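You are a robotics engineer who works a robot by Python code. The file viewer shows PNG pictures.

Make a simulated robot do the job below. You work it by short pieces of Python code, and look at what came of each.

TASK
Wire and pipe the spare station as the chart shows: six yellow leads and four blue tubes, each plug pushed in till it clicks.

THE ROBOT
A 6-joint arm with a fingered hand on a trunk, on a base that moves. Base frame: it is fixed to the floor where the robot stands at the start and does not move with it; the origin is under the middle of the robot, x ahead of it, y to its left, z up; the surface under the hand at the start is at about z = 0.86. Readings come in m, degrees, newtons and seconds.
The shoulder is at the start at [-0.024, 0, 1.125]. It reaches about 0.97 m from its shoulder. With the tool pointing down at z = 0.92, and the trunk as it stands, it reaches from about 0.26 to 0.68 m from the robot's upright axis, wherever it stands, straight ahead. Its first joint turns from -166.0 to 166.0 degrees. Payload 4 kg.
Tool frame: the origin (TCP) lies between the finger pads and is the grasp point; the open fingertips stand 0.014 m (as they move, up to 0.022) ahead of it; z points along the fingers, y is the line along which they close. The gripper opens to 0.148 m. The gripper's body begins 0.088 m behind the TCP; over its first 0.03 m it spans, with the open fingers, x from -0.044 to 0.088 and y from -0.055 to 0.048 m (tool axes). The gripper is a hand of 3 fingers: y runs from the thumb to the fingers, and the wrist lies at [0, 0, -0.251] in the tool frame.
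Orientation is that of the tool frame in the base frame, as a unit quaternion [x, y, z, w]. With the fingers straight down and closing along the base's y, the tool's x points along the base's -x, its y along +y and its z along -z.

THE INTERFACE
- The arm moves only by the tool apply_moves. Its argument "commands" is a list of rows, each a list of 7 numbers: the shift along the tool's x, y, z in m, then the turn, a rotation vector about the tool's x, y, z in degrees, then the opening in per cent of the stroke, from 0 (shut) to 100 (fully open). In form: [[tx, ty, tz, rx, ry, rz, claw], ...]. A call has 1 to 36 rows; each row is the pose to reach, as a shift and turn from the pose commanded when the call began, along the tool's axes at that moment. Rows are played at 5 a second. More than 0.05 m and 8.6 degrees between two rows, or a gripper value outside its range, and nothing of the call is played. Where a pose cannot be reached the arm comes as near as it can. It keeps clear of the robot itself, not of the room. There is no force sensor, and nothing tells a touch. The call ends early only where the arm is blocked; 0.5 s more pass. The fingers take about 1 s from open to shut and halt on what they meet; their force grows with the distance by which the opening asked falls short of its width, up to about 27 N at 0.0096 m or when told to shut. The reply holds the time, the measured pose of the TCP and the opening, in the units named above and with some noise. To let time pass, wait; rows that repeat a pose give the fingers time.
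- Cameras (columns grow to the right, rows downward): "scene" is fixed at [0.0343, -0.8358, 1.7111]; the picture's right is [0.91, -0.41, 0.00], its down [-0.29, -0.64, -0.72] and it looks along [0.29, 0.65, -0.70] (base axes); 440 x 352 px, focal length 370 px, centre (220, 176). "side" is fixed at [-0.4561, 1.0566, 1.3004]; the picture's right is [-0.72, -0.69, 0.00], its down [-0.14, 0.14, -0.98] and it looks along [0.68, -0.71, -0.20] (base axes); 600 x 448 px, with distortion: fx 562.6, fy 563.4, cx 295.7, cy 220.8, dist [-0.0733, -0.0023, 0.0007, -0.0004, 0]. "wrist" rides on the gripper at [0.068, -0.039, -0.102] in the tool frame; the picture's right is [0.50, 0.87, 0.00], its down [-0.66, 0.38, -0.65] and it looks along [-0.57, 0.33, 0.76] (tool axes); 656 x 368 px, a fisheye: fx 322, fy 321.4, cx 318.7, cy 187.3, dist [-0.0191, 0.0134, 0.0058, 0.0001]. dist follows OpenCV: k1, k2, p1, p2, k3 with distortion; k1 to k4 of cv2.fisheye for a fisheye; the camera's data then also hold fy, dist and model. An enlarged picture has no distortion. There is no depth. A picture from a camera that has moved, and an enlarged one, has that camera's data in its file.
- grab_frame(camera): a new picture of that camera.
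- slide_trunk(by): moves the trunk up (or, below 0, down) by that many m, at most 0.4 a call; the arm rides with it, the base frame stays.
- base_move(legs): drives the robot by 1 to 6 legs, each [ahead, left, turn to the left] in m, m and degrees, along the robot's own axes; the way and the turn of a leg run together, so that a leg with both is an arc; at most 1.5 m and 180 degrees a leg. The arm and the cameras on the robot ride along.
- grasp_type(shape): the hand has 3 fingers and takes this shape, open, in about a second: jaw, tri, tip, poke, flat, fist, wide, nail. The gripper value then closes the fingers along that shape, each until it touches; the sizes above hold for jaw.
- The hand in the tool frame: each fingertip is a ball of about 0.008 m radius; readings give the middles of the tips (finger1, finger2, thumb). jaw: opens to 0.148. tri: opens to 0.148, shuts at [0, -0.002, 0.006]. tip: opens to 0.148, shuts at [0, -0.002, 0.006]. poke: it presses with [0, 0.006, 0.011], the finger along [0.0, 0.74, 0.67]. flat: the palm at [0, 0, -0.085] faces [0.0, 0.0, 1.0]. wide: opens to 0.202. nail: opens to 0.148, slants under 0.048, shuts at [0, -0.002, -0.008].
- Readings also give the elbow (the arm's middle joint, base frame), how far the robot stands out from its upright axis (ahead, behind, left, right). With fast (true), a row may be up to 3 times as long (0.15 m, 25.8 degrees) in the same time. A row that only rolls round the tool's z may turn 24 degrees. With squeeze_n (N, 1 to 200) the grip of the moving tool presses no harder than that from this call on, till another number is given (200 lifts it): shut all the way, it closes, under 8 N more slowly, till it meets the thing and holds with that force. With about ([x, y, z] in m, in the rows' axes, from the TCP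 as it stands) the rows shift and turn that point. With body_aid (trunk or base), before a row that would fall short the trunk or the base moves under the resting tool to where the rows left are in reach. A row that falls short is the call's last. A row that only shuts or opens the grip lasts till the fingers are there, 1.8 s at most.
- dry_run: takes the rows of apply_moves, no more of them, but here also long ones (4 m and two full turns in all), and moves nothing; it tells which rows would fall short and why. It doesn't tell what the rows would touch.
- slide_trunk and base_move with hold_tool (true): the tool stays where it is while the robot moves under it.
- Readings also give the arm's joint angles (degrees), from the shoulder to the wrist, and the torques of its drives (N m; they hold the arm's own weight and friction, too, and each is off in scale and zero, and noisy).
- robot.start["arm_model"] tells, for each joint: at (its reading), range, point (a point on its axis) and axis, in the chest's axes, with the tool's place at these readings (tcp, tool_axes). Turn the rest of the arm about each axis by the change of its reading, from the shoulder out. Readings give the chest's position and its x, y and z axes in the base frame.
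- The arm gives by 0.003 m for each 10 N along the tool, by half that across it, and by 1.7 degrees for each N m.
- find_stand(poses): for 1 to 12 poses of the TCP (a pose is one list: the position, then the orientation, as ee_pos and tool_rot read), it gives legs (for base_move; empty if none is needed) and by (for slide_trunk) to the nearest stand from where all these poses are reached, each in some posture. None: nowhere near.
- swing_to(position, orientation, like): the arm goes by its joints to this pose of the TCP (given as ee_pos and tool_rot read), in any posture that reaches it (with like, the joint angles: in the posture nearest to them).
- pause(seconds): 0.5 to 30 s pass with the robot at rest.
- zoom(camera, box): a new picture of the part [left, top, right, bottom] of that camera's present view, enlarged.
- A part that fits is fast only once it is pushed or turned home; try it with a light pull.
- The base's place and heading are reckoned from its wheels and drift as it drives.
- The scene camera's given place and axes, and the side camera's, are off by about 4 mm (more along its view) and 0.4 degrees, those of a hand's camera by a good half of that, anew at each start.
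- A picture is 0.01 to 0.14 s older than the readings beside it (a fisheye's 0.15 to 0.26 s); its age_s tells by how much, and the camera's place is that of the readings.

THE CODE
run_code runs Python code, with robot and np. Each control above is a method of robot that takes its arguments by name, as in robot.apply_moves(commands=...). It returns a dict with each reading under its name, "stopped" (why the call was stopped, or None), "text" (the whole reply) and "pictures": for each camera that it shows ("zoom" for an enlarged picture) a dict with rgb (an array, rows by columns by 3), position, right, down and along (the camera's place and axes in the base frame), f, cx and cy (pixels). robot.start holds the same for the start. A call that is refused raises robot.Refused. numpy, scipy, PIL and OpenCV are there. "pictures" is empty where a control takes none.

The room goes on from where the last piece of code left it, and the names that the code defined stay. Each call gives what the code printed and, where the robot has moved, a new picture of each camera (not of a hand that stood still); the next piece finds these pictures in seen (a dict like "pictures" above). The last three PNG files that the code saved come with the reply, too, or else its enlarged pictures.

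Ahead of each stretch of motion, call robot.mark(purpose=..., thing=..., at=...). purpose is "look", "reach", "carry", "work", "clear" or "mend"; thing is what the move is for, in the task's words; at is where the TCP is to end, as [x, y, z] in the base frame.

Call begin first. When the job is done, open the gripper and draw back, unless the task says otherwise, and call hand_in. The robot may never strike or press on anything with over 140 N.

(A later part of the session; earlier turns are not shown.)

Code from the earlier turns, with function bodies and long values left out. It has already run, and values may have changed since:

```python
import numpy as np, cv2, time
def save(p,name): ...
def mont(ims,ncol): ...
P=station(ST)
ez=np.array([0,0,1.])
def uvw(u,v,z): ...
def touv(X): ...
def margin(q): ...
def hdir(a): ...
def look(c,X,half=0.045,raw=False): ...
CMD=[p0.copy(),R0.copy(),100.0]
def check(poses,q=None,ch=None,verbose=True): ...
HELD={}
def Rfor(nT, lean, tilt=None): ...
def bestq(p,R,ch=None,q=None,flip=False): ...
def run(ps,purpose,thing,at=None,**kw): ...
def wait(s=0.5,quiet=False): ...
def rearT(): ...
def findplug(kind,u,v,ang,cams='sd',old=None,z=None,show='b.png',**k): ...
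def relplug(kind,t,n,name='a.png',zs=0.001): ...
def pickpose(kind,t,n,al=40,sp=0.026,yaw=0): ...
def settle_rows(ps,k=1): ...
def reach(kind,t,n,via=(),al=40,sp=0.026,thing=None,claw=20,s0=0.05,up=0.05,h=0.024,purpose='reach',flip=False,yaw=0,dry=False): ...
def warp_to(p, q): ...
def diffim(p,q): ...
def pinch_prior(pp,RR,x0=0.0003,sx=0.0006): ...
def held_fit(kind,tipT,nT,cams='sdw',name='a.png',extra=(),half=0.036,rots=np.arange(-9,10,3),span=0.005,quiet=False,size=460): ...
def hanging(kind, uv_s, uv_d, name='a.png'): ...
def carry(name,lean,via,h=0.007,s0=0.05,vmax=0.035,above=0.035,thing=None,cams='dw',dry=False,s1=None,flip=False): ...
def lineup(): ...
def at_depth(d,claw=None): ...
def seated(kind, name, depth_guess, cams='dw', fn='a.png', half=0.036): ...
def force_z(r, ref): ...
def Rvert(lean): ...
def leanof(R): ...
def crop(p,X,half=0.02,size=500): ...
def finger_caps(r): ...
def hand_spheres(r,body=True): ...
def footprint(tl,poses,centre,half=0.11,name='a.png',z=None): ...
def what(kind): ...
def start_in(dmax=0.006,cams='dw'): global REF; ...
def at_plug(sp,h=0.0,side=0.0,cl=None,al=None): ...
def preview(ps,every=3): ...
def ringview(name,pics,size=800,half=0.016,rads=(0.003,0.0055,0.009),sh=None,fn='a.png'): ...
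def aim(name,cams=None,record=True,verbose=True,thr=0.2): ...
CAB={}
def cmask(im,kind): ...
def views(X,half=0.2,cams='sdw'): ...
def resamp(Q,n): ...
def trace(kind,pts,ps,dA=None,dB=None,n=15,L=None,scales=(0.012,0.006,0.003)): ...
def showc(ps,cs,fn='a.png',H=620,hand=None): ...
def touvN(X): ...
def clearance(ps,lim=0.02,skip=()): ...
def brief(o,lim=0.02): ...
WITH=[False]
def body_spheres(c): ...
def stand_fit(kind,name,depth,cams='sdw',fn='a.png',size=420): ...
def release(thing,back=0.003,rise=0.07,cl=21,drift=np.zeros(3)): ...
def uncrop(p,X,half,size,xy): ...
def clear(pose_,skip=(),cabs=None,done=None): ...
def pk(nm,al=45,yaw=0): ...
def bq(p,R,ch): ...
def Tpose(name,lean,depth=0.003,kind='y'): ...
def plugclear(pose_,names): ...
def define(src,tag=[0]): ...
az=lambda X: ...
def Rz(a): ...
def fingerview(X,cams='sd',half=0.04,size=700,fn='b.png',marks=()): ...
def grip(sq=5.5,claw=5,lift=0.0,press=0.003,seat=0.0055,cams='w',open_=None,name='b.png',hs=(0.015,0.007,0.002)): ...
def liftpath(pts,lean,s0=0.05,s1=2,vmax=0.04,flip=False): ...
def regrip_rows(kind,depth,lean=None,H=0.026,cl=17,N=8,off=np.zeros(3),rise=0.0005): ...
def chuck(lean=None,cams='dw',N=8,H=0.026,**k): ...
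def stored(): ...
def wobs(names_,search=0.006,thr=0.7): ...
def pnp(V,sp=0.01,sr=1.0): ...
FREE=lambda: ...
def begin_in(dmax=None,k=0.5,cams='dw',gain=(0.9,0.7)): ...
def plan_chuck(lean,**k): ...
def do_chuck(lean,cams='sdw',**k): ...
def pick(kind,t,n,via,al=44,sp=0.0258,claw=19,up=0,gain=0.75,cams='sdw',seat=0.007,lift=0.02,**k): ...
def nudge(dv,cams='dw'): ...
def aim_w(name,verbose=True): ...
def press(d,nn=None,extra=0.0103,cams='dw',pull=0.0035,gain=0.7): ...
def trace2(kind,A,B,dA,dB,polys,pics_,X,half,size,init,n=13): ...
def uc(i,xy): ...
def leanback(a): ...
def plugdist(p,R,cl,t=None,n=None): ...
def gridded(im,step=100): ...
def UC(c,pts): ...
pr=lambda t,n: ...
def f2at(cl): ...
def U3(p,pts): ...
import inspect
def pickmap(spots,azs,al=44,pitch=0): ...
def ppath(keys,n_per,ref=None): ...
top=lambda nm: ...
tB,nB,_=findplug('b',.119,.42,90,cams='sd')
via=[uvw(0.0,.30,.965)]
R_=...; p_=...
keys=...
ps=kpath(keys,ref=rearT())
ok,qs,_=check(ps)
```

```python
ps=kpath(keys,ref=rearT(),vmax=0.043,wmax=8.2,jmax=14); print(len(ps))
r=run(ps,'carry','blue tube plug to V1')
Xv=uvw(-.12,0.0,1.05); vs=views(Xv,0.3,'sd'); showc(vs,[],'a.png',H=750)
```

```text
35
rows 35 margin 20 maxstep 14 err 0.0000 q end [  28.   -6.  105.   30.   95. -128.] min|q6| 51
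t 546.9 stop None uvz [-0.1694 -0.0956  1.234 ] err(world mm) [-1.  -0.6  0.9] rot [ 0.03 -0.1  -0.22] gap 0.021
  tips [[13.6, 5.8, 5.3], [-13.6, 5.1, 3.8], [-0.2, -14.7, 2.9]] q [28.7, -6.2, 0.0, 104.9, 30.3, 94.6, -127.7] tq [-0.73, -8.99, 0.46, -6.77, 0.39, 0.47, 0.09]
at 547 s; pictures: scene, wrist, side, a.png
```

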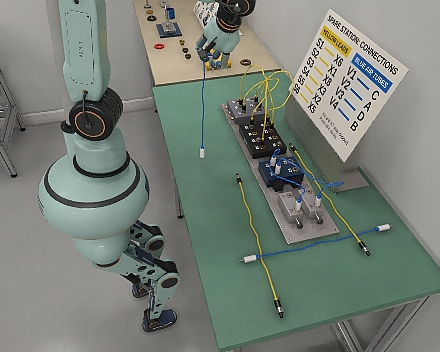

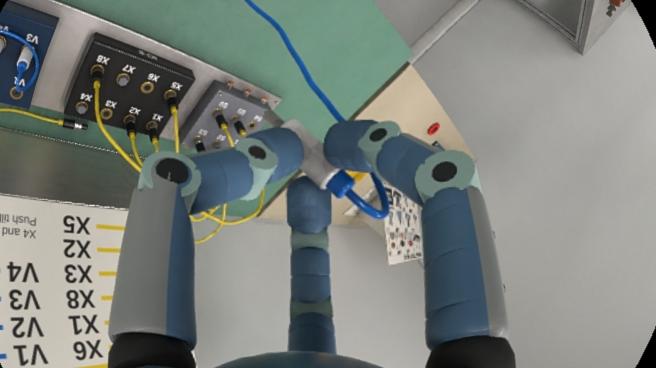

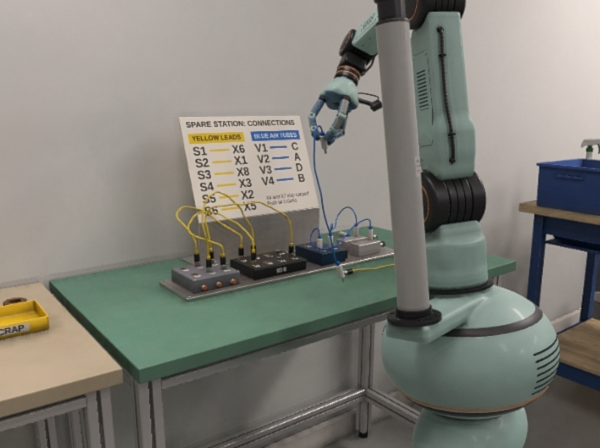

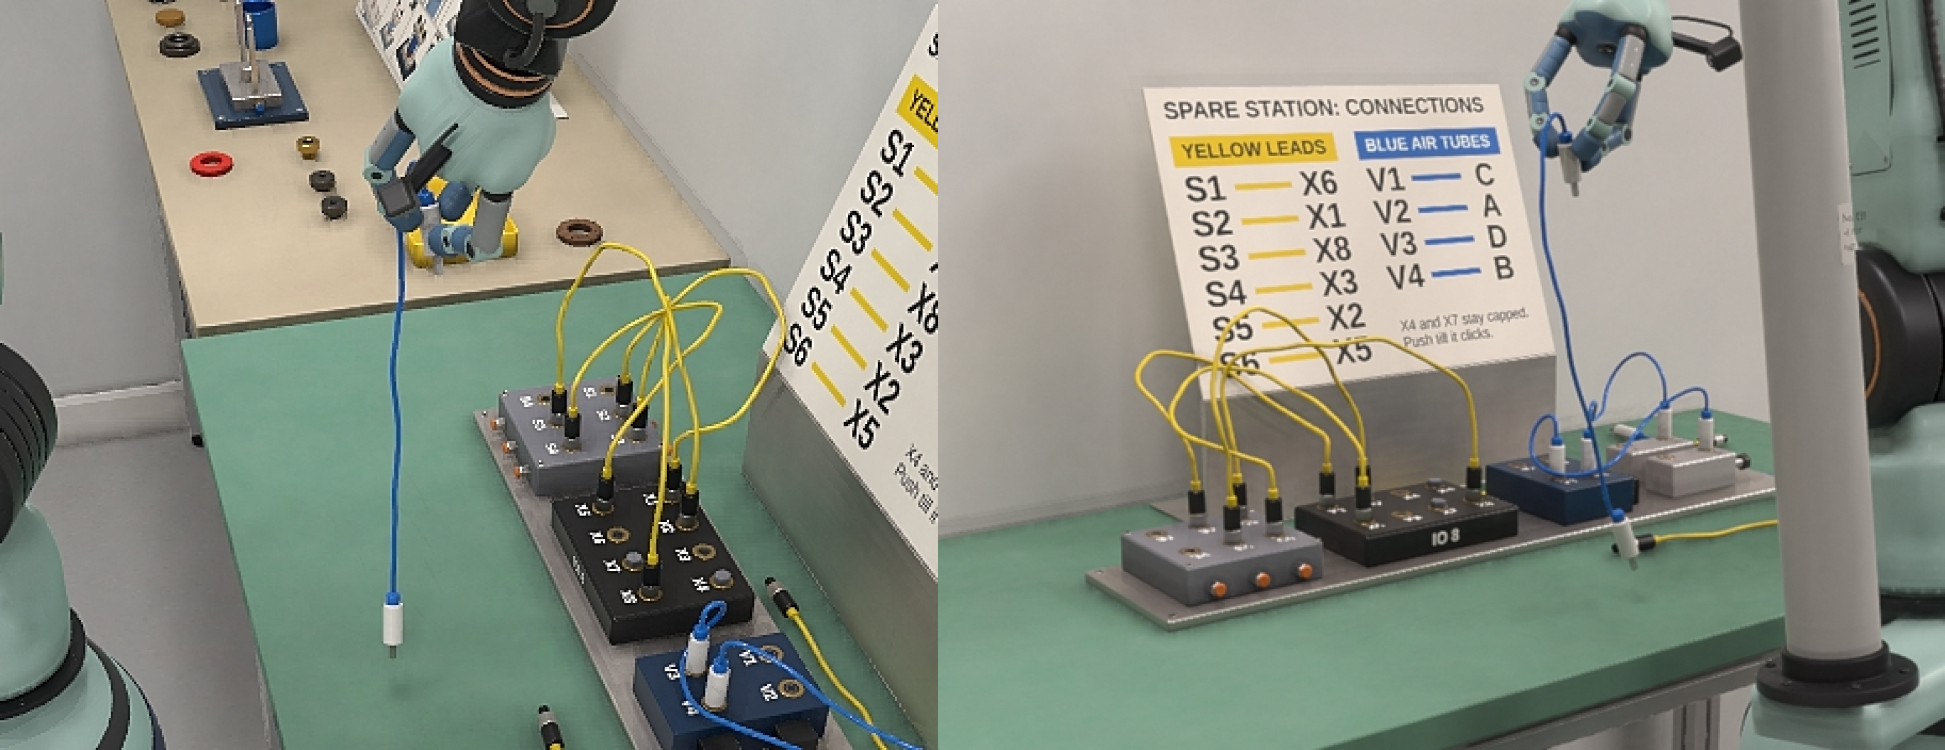

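```python
Xv=uvw(-.19,-.09,0.92); vs=[look(c,Xv,0.1) for c in 'sd']+[look(c,Xv,0.1) for c in 'sd']; save(mont([gridded(crop(p,Xv,0.1,480)) for p in vs],4),'a.png')
held_fit('b',HELD['tip'],HELD['n'],cams='dw',name='b.png')
```

```text
tip [ -0.4 -25.7  29.8] alpha 52.2 side -1.1 tilt 19.2 sp 27.9 off [ 0.3 -1.1 -1.4] [(147, 149, 0.09), (116, 119, 0.08)] score [3.6, 4.9] shifts [[0.9, 1.2, -0.7], [-0.0, -0.0, -0.0]]
at 551 s; pictures: a.png, b.png
```

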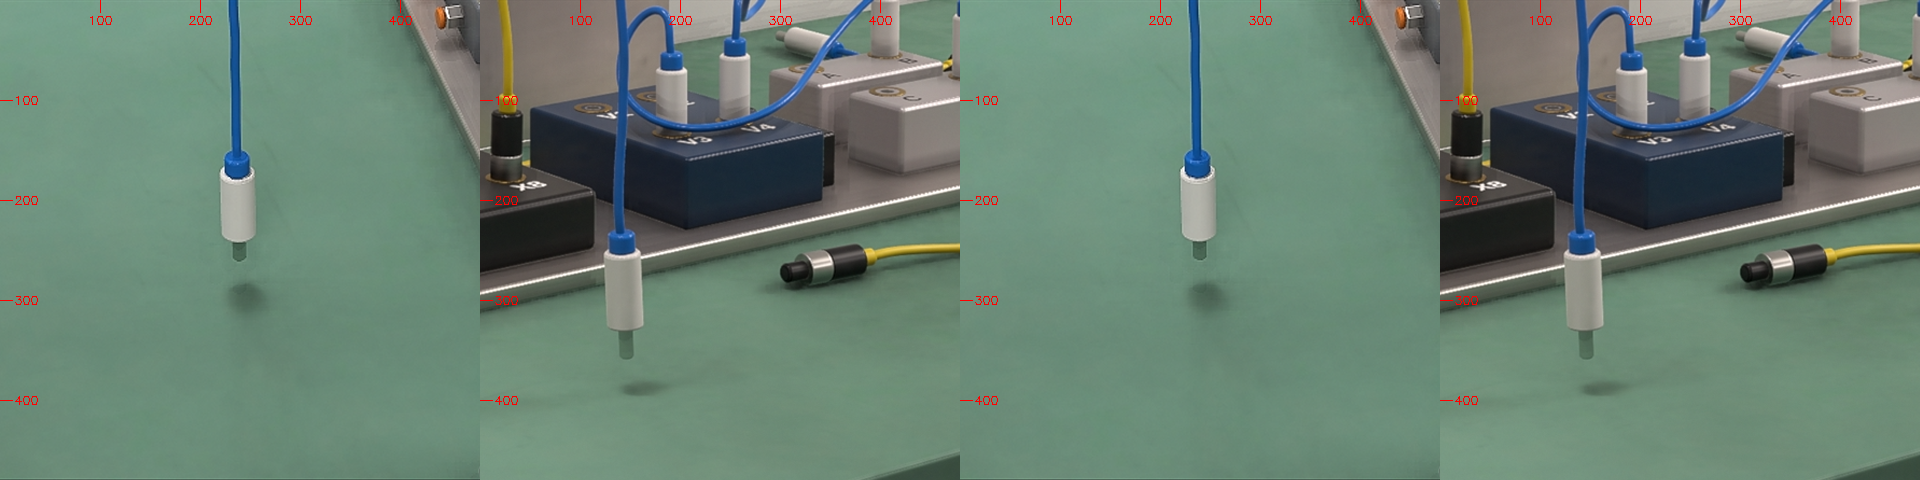

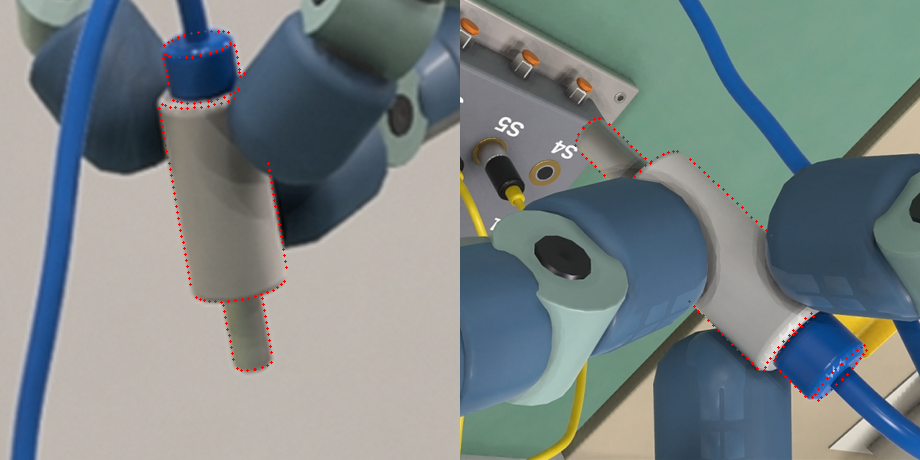

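```python
tt_=tri2([(vs[0],uncrop(vs[0],Xv,0.1,480,(239,259))),(vs[1],uncrop(vs[1],Xv,0.1,480,(146,358)))]); C0=CMD[0]+CMD[1]@rearT(); print('tail tip',touv(tt_).round(4),'rear',touv(C0).round(4))
drop=tt_[2]-0.8605
via=[C0-ez*(drop+0.001)+hdir(295)*0.004,C0-ez*(drop+0.035)+hdir(297)*0.06,uvw(-.095,-.185,1.12),uvw(-.01,-.215,1.055)]
ps=carry('V1',272,via,s0=0.15,above=0.025,dry=True); clearance(ps); armclear(ps); preview(ps)
```

```text
tail tip [-0.1813 -0.0479  0.8746] rear [-0.1722 -0.0833  1.2444]
q [  37.   56.   62.   46.   92. -135.]
rows 14 margin 22 maxstep 6 err 0.0000 q end [  37.   56.   62.   46.   92. -135.] min|q6| 89
clear mm(row): cV4 2(13) V 7(13) cV3 20(10)
forearm mm(row):  | last elbow [-0.19  -0.272  1.266] wrist [ 0.077 -0.426  1.106]
0 tip [-0.165 -0.104  1.178] nose az -72 pitch -71 hand lean 285/33 low 1.195 cam [-0.212 -0.21   1.287]
3 tip [-0.126 -0.17   1.121] nose az -73 pitch -74 hand lean 284/36 low 1.138 cam [-0.174 -0.279  1.225]
6 tip [-0.073 -0.204  1.049] nose az -76 pitch -80 hand lean 281/43 low 1.065 cam [-0.125 -0.322  1.142]
9 tip [ 0.003 -0.219  0.991] nose az -80 pitch -87 hand lean 277/49 low 1.006 cam [-0.057 -0.343  1.072]
12 tip [ 0.06  -0.22   0.923] nose az -88 pitch -90 hand lean 274/52 low 0.938 cam [-0.005 -0.344  0.997]
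13 tip [ 0.062 -0.22   0.914] nose az -88 pitch -90 hand lean 274/52 low 0.928 cam [-0.003 -0.345  0.988]
at 551 s; pictures: none, as the robot has not moved
```

```python
for L_ in (276,281,286):
    R_=Rfor(HELD['n'],L_); p_=P['V1']-ez*0.003-R_@HELD['tip']; q_=bestq(p_,R_); WITH[0]=False
    print(L_,None if q_ is None else (q_.round(0),round(margin(q_))),brief(clear((p_,R_,6)),0.04)); WITH[0]=True
print(touvN(CAB['V4'][::8]).round(3).tolist()); print(touvN(CAB['V3'][::8]).round(3).tolist())
```

```text
276 (array([  36.,   59.,   57.,   44.,   95., -136.]), 20) cV4 3 V 11 cV3 14 sol 20 pV3 26 stand 32 chart 32 pV4 33
281 (array([  35.,   62.,   50.,   42.,  100., -137.]), 15) cV3 9 cV4 9 V 11 sol 21 stand 25 chart 25 pV3 27 pV4 33
286 (array([  34.,   65.,   43.,   40.,  105., -137.]), 10) cV3 7 V 11 cV4 16 stand 18 chart 18 sol 22 pV3 28 pV4 33
[[-0.0, -0.26, 0.947], [0.007, -0.267, 0.971], [0.028, -0.287, 0.966], [0.05, -0.302, 0.949], [0.07, -0.321, 0.937], [0.09, -0.342, 0.931], [0.108, -0.373, 0.94], [0.126, -0.394, 0.957], [0.125, -0.414, 0.98], [0.098, -0.422, 0.991], [0.071, -0.417, 0.978], [0.062, -0.418, 0.95]]
[[-0.0, -0.22, 0.947], [0.007, -0.214, 0.961], [0.015, -0.2, 0.936], [-0.003, -0.209, 0.915], [-0.016, -0.236, 0.912], [-0.018, -0.267, 0.915], [-0.01, -0.297, 0.927], [0.007, -0.322, 0.93], [0.02, -0.346, 0.938], [0.024, -0.372, 0.952], [0.02, -0.4, 0.965], [0.001, -0.418, 0.951]]
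at 551 s; pictures: none, as the robot has not moved
```

```python
r=carry('V1',279,via,s0=0.15,above=0.025,cams='sdw')
Xv=uvw(-.05,-.17,.93); vs=views(Xv,0.2,'sd'); showc(vs,[],'b.png',H=700)
```

```text
q [  36.   60.   53.   43.   98. -136.]
rows 14 margin 16 maxstep 7 err 0.0000 q end [  36.   60.   53.   43.   98. -136.] min|q6| 90
t 554.7 stop None uvz [ 0.0635 -0.2281  0.9524] err(world mm) [-0.3 -0.4  0.3] rot [ 0.02  0.01 -0.03] gap 0.021
  tips [[12.4, 6.0, 3.8], [-13.6, 5.1, 3.8], [-0.2, -14.7, 2.9]] q [35.9, 60.1, 0.0, 53.0, 42.7, 98.5, -136.2] tq [0.92, -25.51, -0.12, -6.58, 0.71, 0.75, 0.08]
tip [ -0.6 -24.5  30.9] alpha 49.7 side -1.3 tilt 2.6 sp 27.6 off [ 0.3 -1.3 -1.6] [(47, 47, 0.01), (147, 147, 0.02), (97, 111, 0.05)] score [3.6, 3.4, 4.6] shifts [[0.1, 1.0, 1.0], [1.5, 0.9, 0.5], [-0.0, 0.0, 0.0]]
[('s', 0.33, [-0.3, 0.0, -0.2], [0.4, 2.6, 8.8]), ('d', 0.79, [0.1, 0.0, 0.2], [1.5, 2.6, 7.9]), ('w', 0.97, [-0.1, -0.5, -0.8], [0.1, 2.2, 8.4])]
tip - socket (u,v,z mm) [0.31 3.23 7.96] sd [0.12 0.14 0.12]
at 555 s; pictures: scene, wrist, side, a.png, b.png
```

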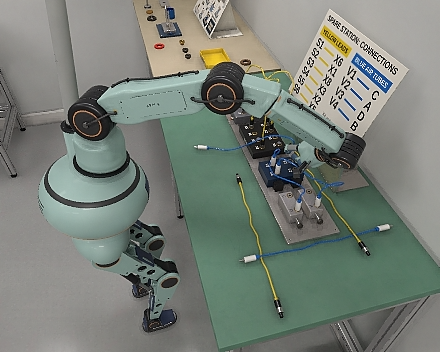

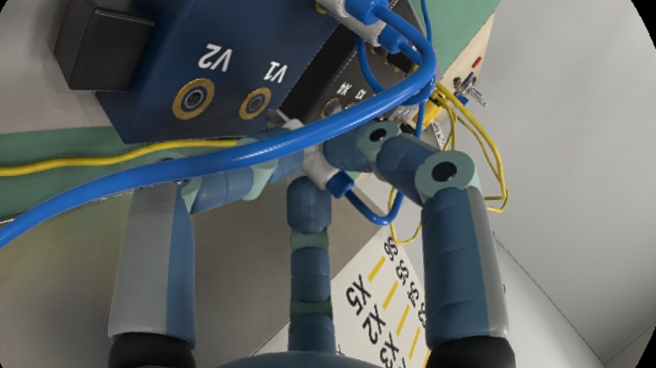

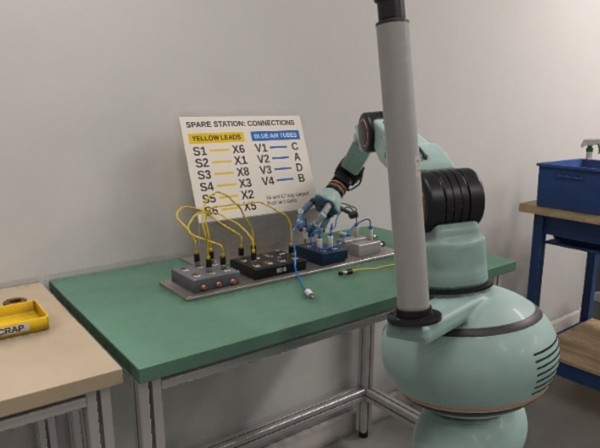

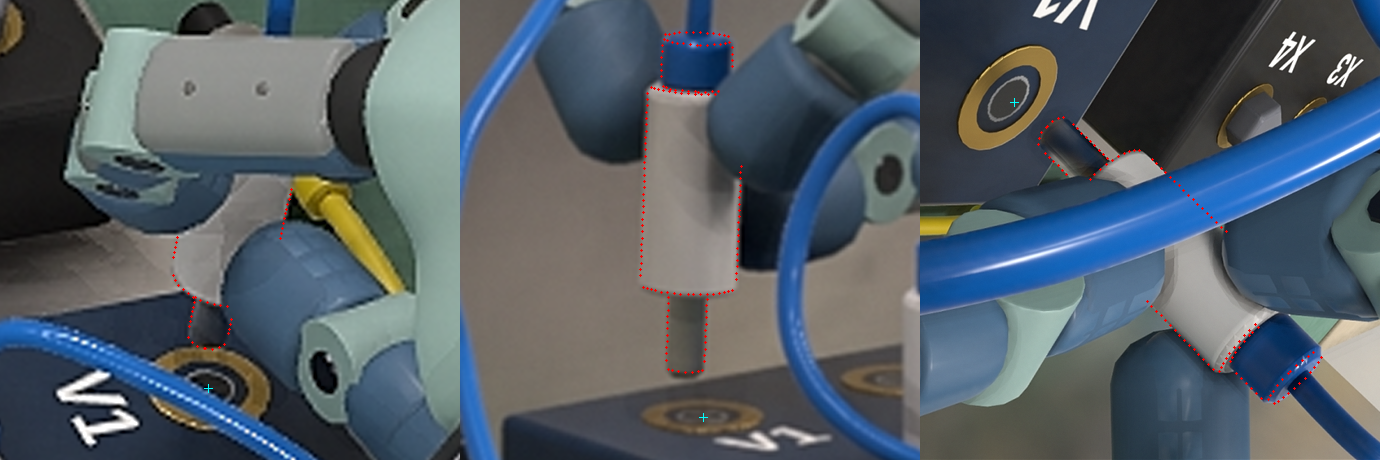

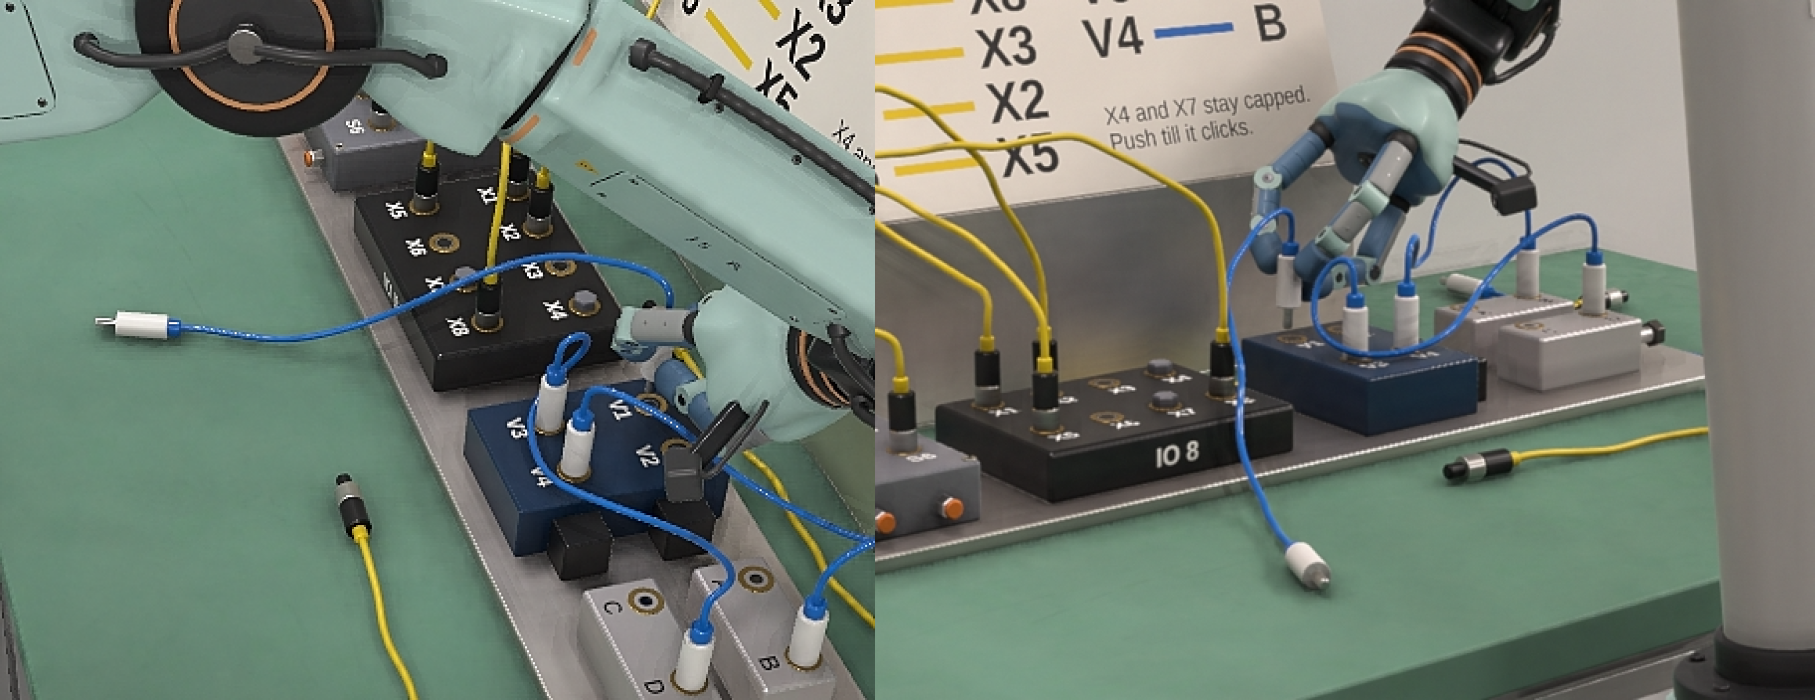

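```python
square(h=0.003)
```

```text
rows 3 margin 18 maxstep 2 err 0.0000 q end [  35.   59.   55.   41.   96. -136.] min|q6| 96
t 555.8 stop None uvz [ 0.0629 -0.228   0.9488] err(world mm) [-0.1  1.3  1.2] rot [-0.09 -0.07 -0.13] gap 0.021
  tips [[12.4, 6.0, 3.8], [-13.6, 5.1, 3.8], [-0.2, -14.7, 2.9]] q [35.5, 58.9, 0.0, 54.7, 41.1, 96.2, -136.4] tq [1.42, -25.47, 0.34, -6.07, 0.5, 0.6, 0.07]
tip [ -0.6 -24.4  30.9] alpha 49.4 side -1.3 tilt 0.5 sp 27.5 off [ 0.4 -1.4 -1.7] [(47, 53, 0.02), (132, 147, 0.02), (100, 111, 0.06)] score [4.0, 3.3, 3.7] shifts [[0.2, 0.4, 0.5], [1.2, 0.6, 0.4], [-0.0, 0.0, -0.0]]
[('s', 0.29, [-0.7, 0.0, -0.5], [0.1, -0.4, 4.2]), ('d', 0.76, [0.1, 0.1, 0.1], [0.3, -0.2, 3.5]), ('w', 0.89, [-0.3, -1.2, -1.9], [-0.5, 0.4, 5.1])]
tip - socket (u,v,z mm) [-0.44  0.75  4.19] sd [0.13 0.15 0.12]
at 556 s; pictures: scene, wrist, side, a.png
```

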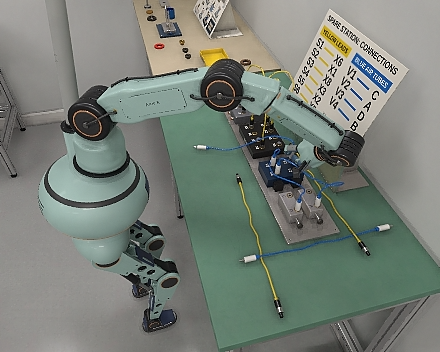

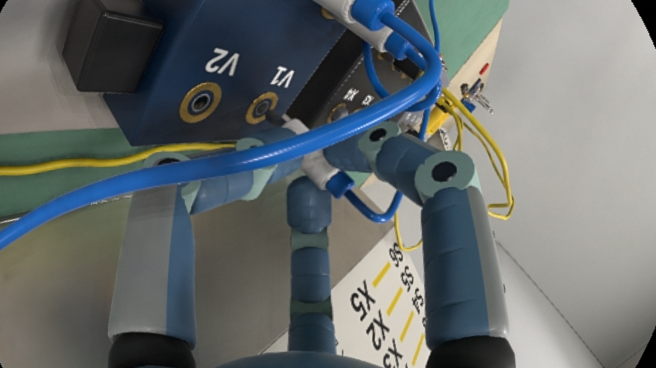

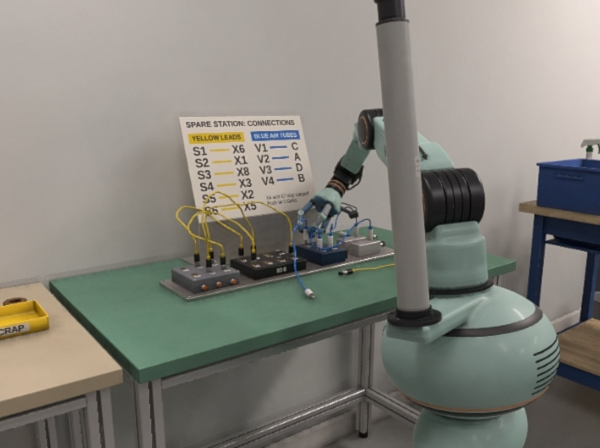

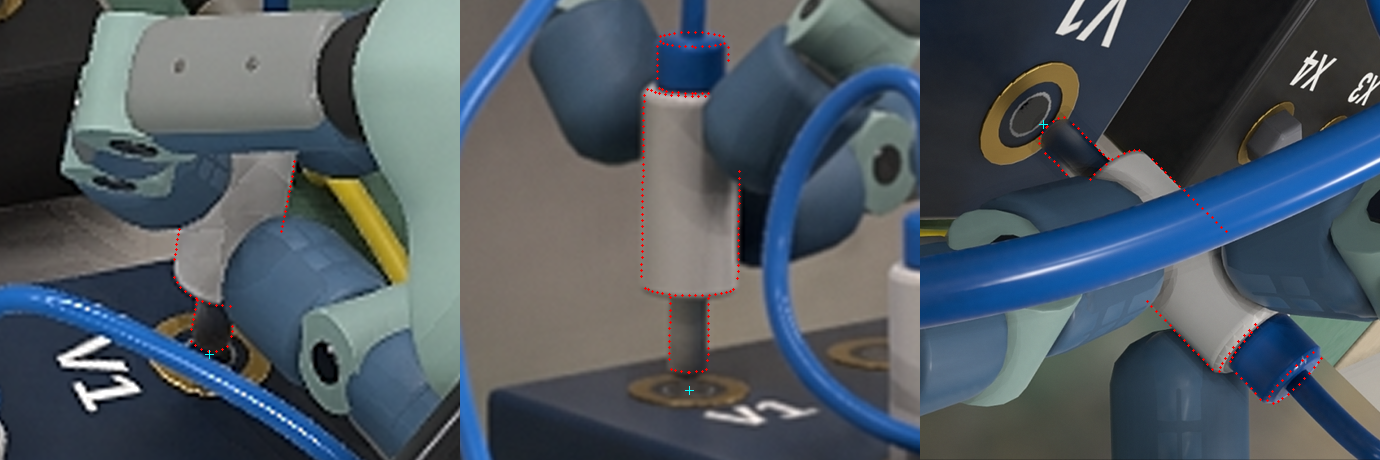

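```python
held_fit('b',HELD['tip'],HELD['n'],cams='sdw',extra=[P['V1']],rots=(-3,0,3),span=0.004); HELD['e']=aim('V1')
```

```text
tip [ -0.6 -24.4  30.9] alpha 49.4 side -1.3 tilt 0.5 sp 27.5 off [ 0.4 -1.5 -1.7] [(47, 53, 0.02), (130, 146, 0.01), (100, 111, 0.05)] score [4.0, 3.4, 3.7] shifts [[0.2, 0.4, 0.5], [1.2, 0.7, 0.4], [-0.0, 0.0, 0.0]]
[('s', 0.29, [-0.7, 0.0, -0.5], [0.1, -0.4, 4.2]), ('d', 0.76, [0.1, 0.0, 0.1], [0.4, -0.2, 3.5]), ('w', 0.89, [-0.3, -1.2, -1.9], [-0.5, 0.4, 5.1])]
tip - socket (u,v,z mm) [-0.41  0.75  4.2 ] sd [0.13 0.15 0.12]
at 556 s; pictures: a.png
```

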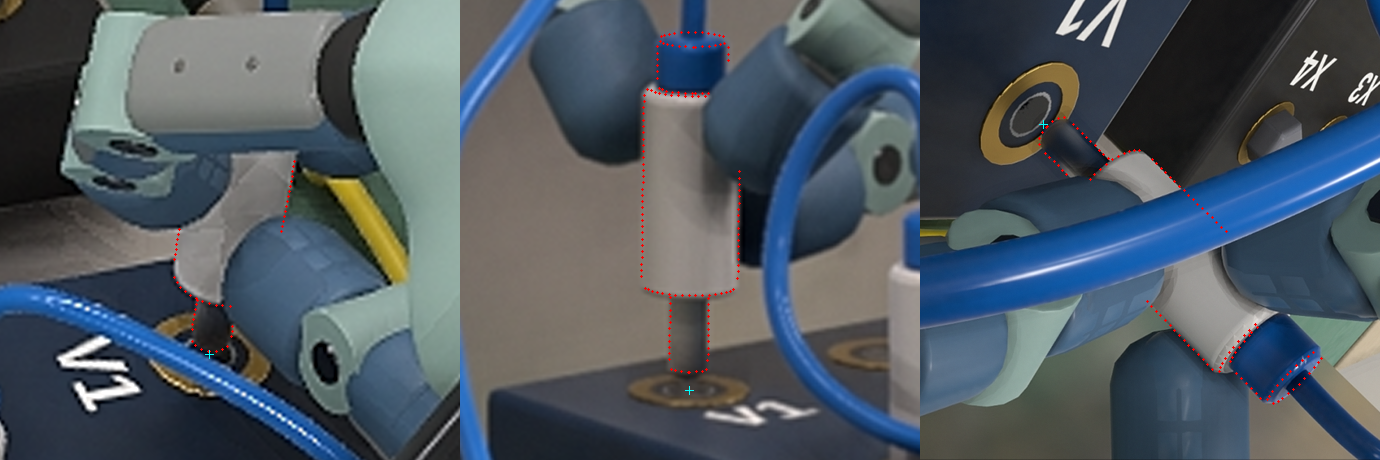

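```python
define(inspect.getsource(square).replace("[m,a,a]","[m,a]").replace("; sync(0.25,0.25)","; wait(0.5,True); sync(0.25,0.25)"))
wait(0.5,True); held_fit('b',HELD['tip'],HELD['n'],cams='sdw',extra=[P['V1']],rots=(-3,0,3),span=0.004); HELD['e']=aim('V1')
```

```text
tip [ -0.7 -24.2  31.1] alpha 49.4 side -1.3 tilt 0.4 sp 27.5 off [ 0.2 -1.2 -1.4] [(48, 52, 0.02), (133, 147, 0.01), (102, 111, 0.06)] score [3.9, 3.7, 4.0] shifts [[0.2, 0.1, 0.3], [0.9, 0.3, 0.4], [0.0, 0.0, 0.0]]
[('s', 0.29, [-0.7, 0.0, -0.5], [0.4, -0.4, 3.9]), ('d', 0.77, [0.1, 0.0, 0.1], [0.3, -0.3, 3.5]), ('w', 0.88, [-0.2, -0.2, -0.4], [-0.3, -0.4, 3.5])]
tip - socket (u,v,z mm) [-0.05 -0.06  3.44] sd [0.13 0.15 0.12]
at 556 s; pictures: scene, wrist, side, a.png
```

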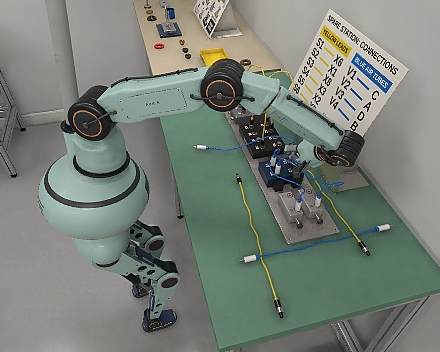

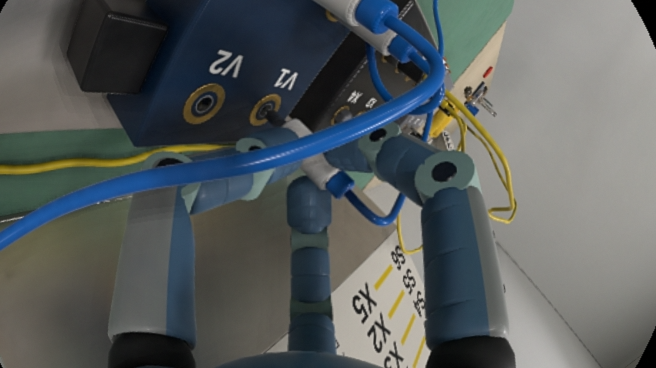

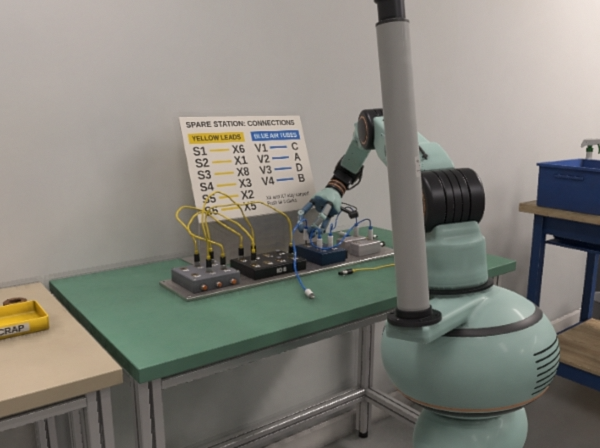

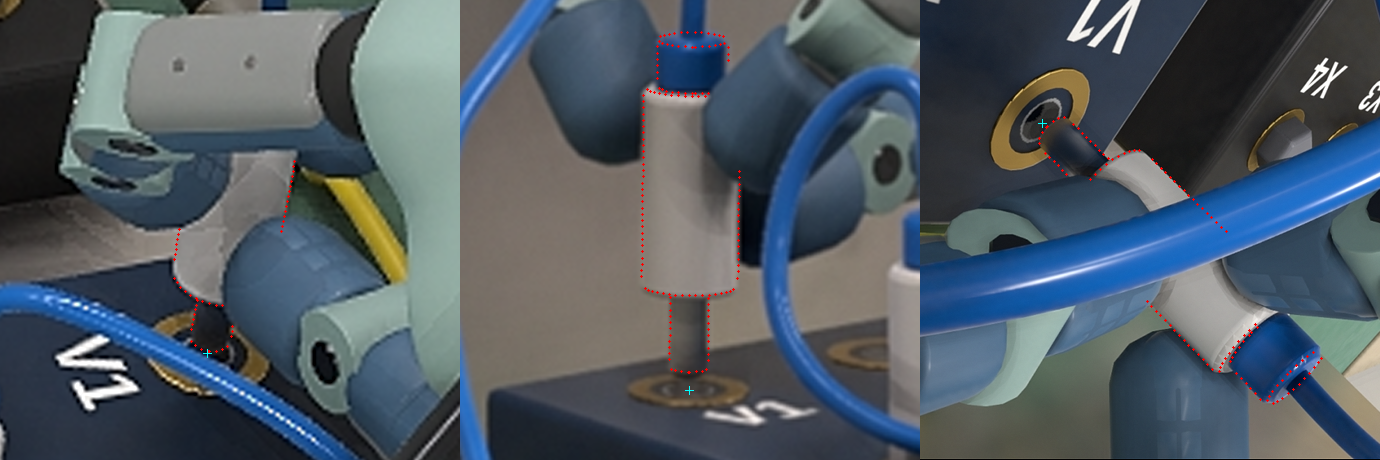

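```python
d,nn=begin_in(dmax=0.006,cams='sdw',k=0.7,gain=(0.88,0.88))
```

```text
rows 7 margin 19 maxstep 0 err 0.0000 q end [  35.   59.   55.   41.   95. -137.] min|q6| 95
t 557.9 stop None uvz [ 0.0639 -0.2297  0.9391] err(world mm) [ 0.6 -1.1  0.6] rot [-0.14  0.03  0.1 ] gap 0.0211
  tips [[13.0, 7.1, 5.4], [-13.1, 6.4, 4.5], [-0.2, -14.7, 2.9]] q [35.3, 59.7, 0.0, 54.3, 40.8, 95.5, -136.5] tq [1.57, -22.87, -0.01, -5.81, 0.09, 0.23, 0.02]
force [0.2 0.2 3.1]
tip [ -0.1 -22.   30. ] alpha 51.3 side 0.0 tilt 2.2 sp 25.2 off [-0.1 -0.1 -0.1] [(48, 51, 0.0), (135, 152, 0.09), (93, 112, 0.05)] score [2.6, 3.6, 3.8] shifts [[0.7, 0.3, 0.8], [1.1, 0.5, 0.9], [0.0, 0.0, -0.0]]
[('s', 0.16, [-1.1, 0.3, -0.6], [0.9, -0.7, -2.7]), ('d', 0.71, [0.1, 0.2, -0.0], [0.1, -0.4, -3.1]), ('w', 0.59, [-0.6, 0.1, -0.5], [-0.3, -0.8, -3.5])]
tip - socket (u,v,z mm) [ 0.11 -0.43 -3.21] sd [0.19 0.2  0.14]
depth 3.23 top leans (u,v deg) [1.  2.1] [(33, 35, 0.01), (148, 148, 0.11), (80, 99, 0.05)] [[-0.0, -0.0, -0.0], [0.0, 0.0, 0.0], [-0.3, 0.2, -0.8]]
at 561 s; pictures: scene, wrist, side, a.png
```

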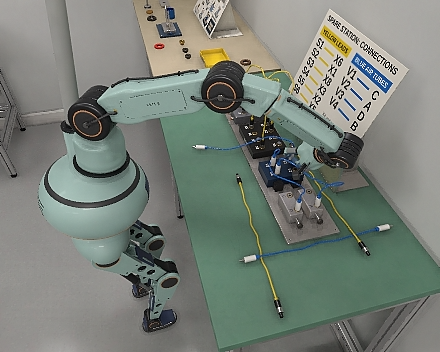

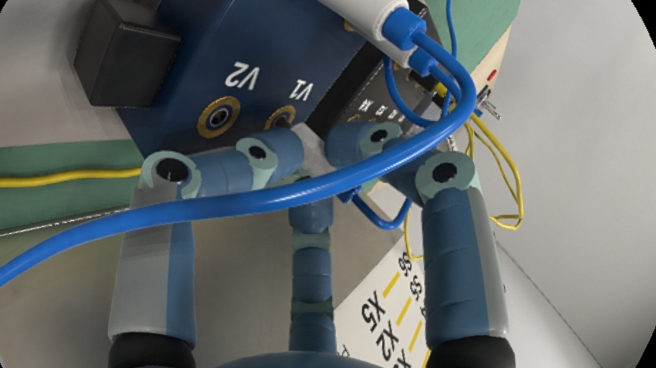

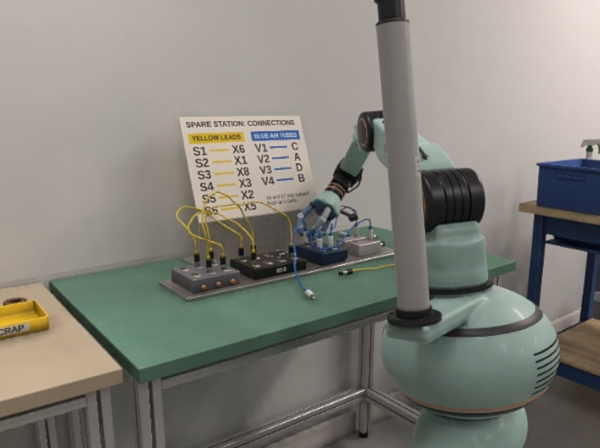

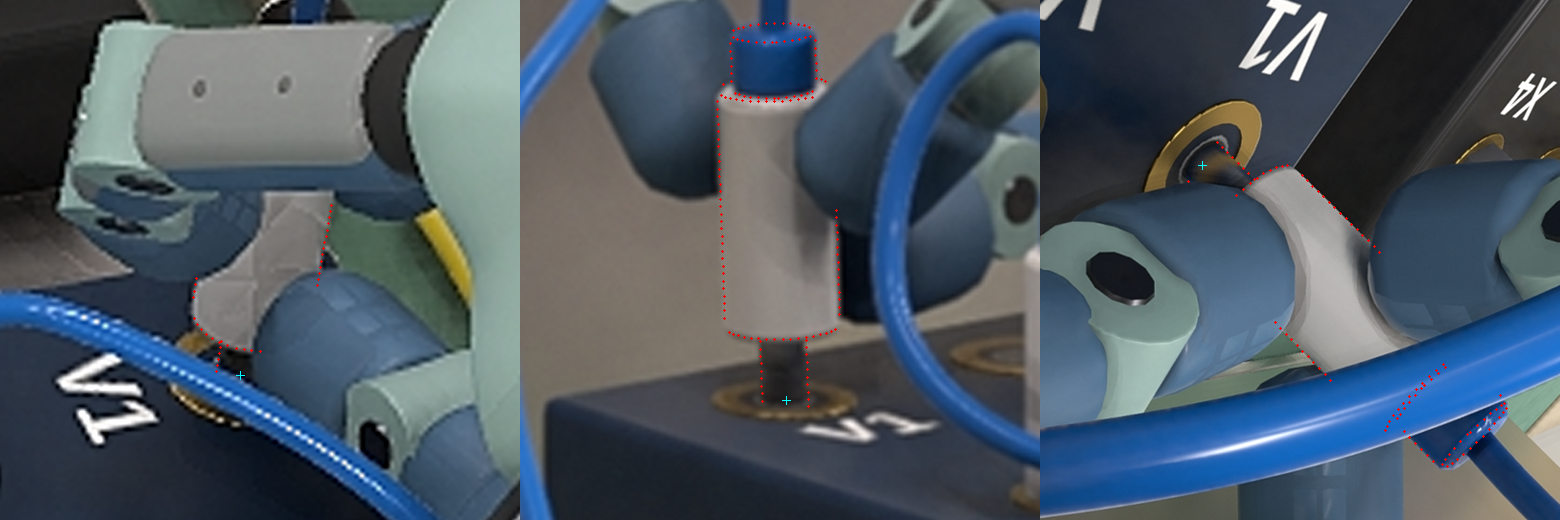

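```python
ps=stand_up(275,H=0.024,dry=True)
o=clearance(ps)
if min(v[0] for k,v in o.items() if k[0]!='c' or k in('chart','cyl'))>0.002:
    d,nn=stand_up(275,H=0.024)
    vs=views(uvw(.02,-.2,.95),0.13,'sd'); showc(vs,[],'b.png')
```

```text
g0 [-0.8  8.6  5. ] h0 24.6
rows 10 margin 20 maxstep 6 err 0.0000 q end [  20.   35.   86.    3.   52. -107.] min|q6| 52
clear mm(row): cV3 -0(11) V 2(0) cV4 5(0) pV3 15(11) sol 16(0)
clear mm(row): V 2(0) cV4 5(0) cV3 6(9) sol 16(0)
g0 [-0.8  8.6  5. ] h0 24.6
rows 10 margin 20 maxstep 6 err 0.0000 q end [  20.   35.   86.    3.   52. -107.] min|q6| 52
t 565.4 stop None uvz [ 0.0616 -0.2213  0.9456] err(world mm) [-0.5  0.  -0.9] rot [-0.12 -0.11  0.18] gap 0.0192
  tips [[11.6, 6.2, 3.5], [-13.3, 7.0, 3.8], [-0.2, -14.2, 4.3]] q [19.9, 34.8, 0.0, 85.9, 3.3, 52.0, -107.7] tq [0.21, -20.84, -0.34, -6.01, -0.1, 0.07, 0.12]
depth 2.74 top leans (u,v deg) [ 3.1 -0.6] [(118, 127, 0.02), (87, 95, 0.11), (103, 107, 0.14)] [[0.0, -0.0, -0.0], [0.0, 0.0, 0.0], [-1.2, -0.4, -0.9]]
axis in hand [-2.   0.8]
at 565 s; pictures: scene, wrist, side, a.png, b.png
```

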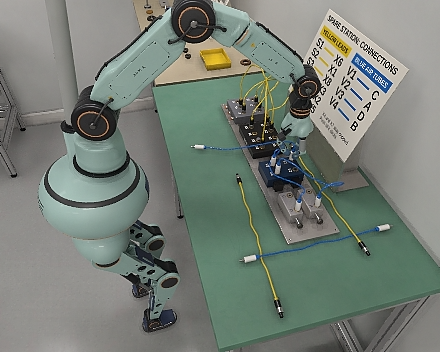

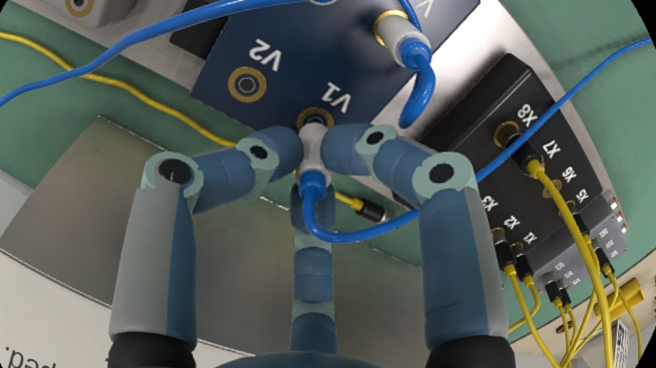

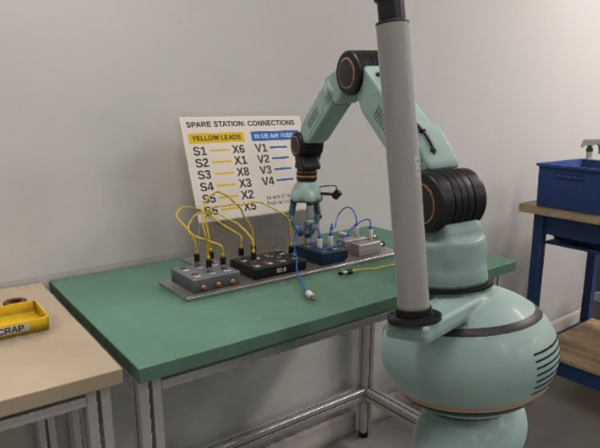

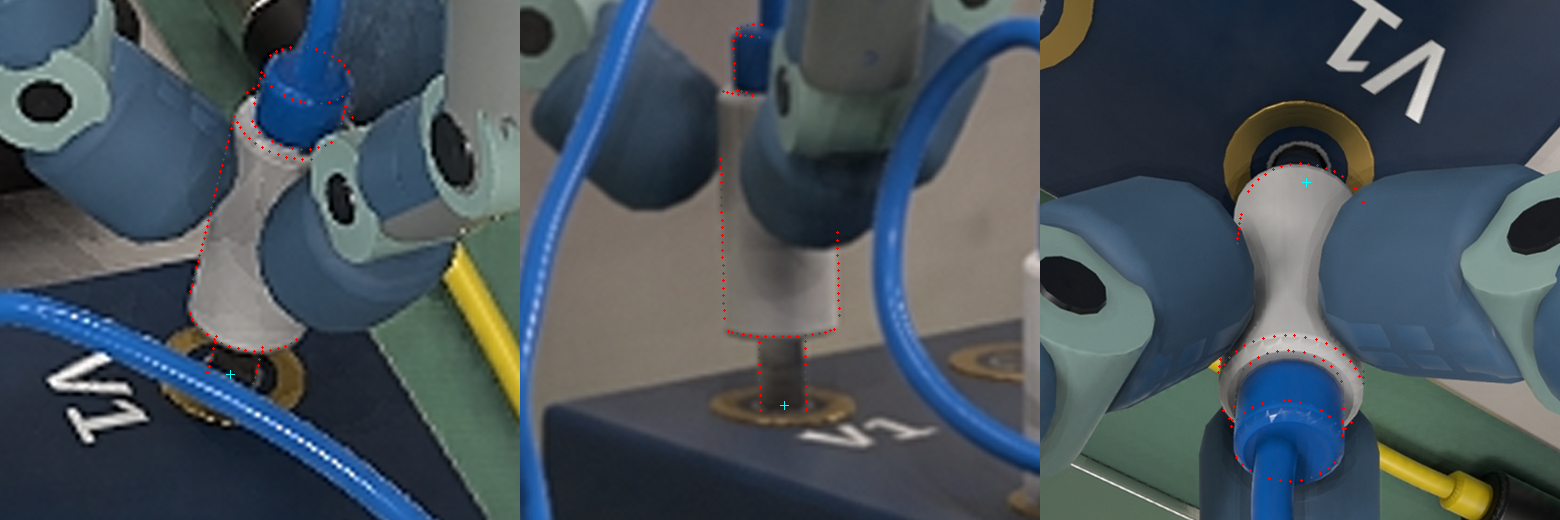

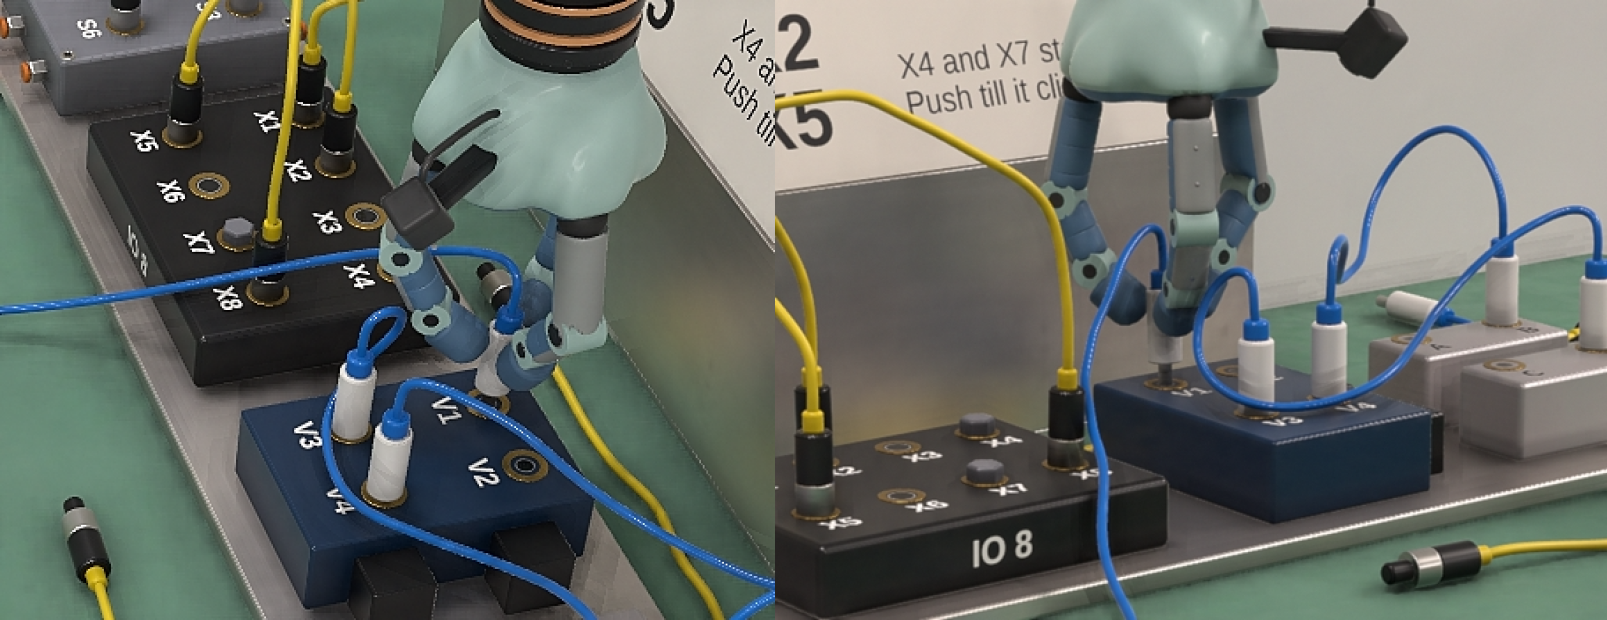

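```python
d,nn=shut(fn='b.png')
if np.degrees(np.arccos(-nn[2]))<5 and d>0.002: print(press(d,nn,cams='sdw',gain=0.75))
```

```text
t 566.1 stop None uvz [ 0.0616 -0.2211  0.9452] err(world mm) [-0.4  0.2 -1.3] rot [-0.12 -0.11  0.18] gap 0.0191
  tips [[9.0, 5.0, 2.8], [-12.2, 6.5, 3.6], [0.2, -12.1, 2.5]] q [19.9, 34.8, 0.0, 85.8, 3.4, 52.1, -107.8] tq [0.83, -21.07, -0.29, -6.83, -0.03, 0.06, 0.11]
depth 2.51 top leans (u,v deg) [ 3.6 -0.8] [(101, 102, 0.0), (84, 92, 0.06), (77, 84, 0.08)] [[-0.0, -0.0, -0.0], [0.0, 0.0, 0.0], [-0.9, -0.5, -0.4]]
t 567.7 stop None uvz [ 0.0604 -0.2203  0.9335] err(world mm) [-0.2  0.7  8.1] rot [-0.14 -0.68  0.3 ] gap 0.019
  tips [[9.0, 5.0, 2.8], [-11.9, 6.4, 3.4], [0.2, -12.1, 2.5]] q [19.8, 35.6, 0.0, 86.9, 3.5, 49.8, -107.9] tq [-0.47, -10.41, -0.04, -0.2, -0.06, 0.15, 0.07]
push force [ 0.1 -0.4 18.6] hand moved 11.7
depth 13.36 top leans (u,v deg) [ 0.9 -0.8] [(91, 102, 0.01), (64, 66, 0.02), (87, 94, 0.1)] [[0.0, -0.0, 0.0], [0.0, 0.0, 0.0], [-1.7, -0.6, -3.3]]
t 569.0 stop None uvz [ 0.0605 -0.221   0.9348] err(world mm) [-0.2  0.  -2. ] rot [-0.12 -0.22  0.18] gap 0.0186
  tips [[9.8, 5.0, 3.4], [-11.5, 6.7, 3.9], [0.2, -12.1, 2.5]] q [19.8, 35.4, 0.0, 86.7, 3.4, 50.6, -107.8] tq [0.7, -24.38, -0.54, -8.5, -0.02, 0.02, 0.07]
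pull force [-0.4  0.1 -6.9]
depth 13.62 top leans (u,v deg) [ 0.8 -0.1] [(85, 89, 0.01), (68, 71, 0.01), (71, 78, 0.05)] [[0.0, 0.0, 0.0], [-0.0, -0.0, -0.0], [0.3, -0.4, -0.1]]
(np.float64(0.013361208147500192), np.float64(0.013615311780097894))
at 569 s; pictures: scene, wrist, side, b.png, a.png
```

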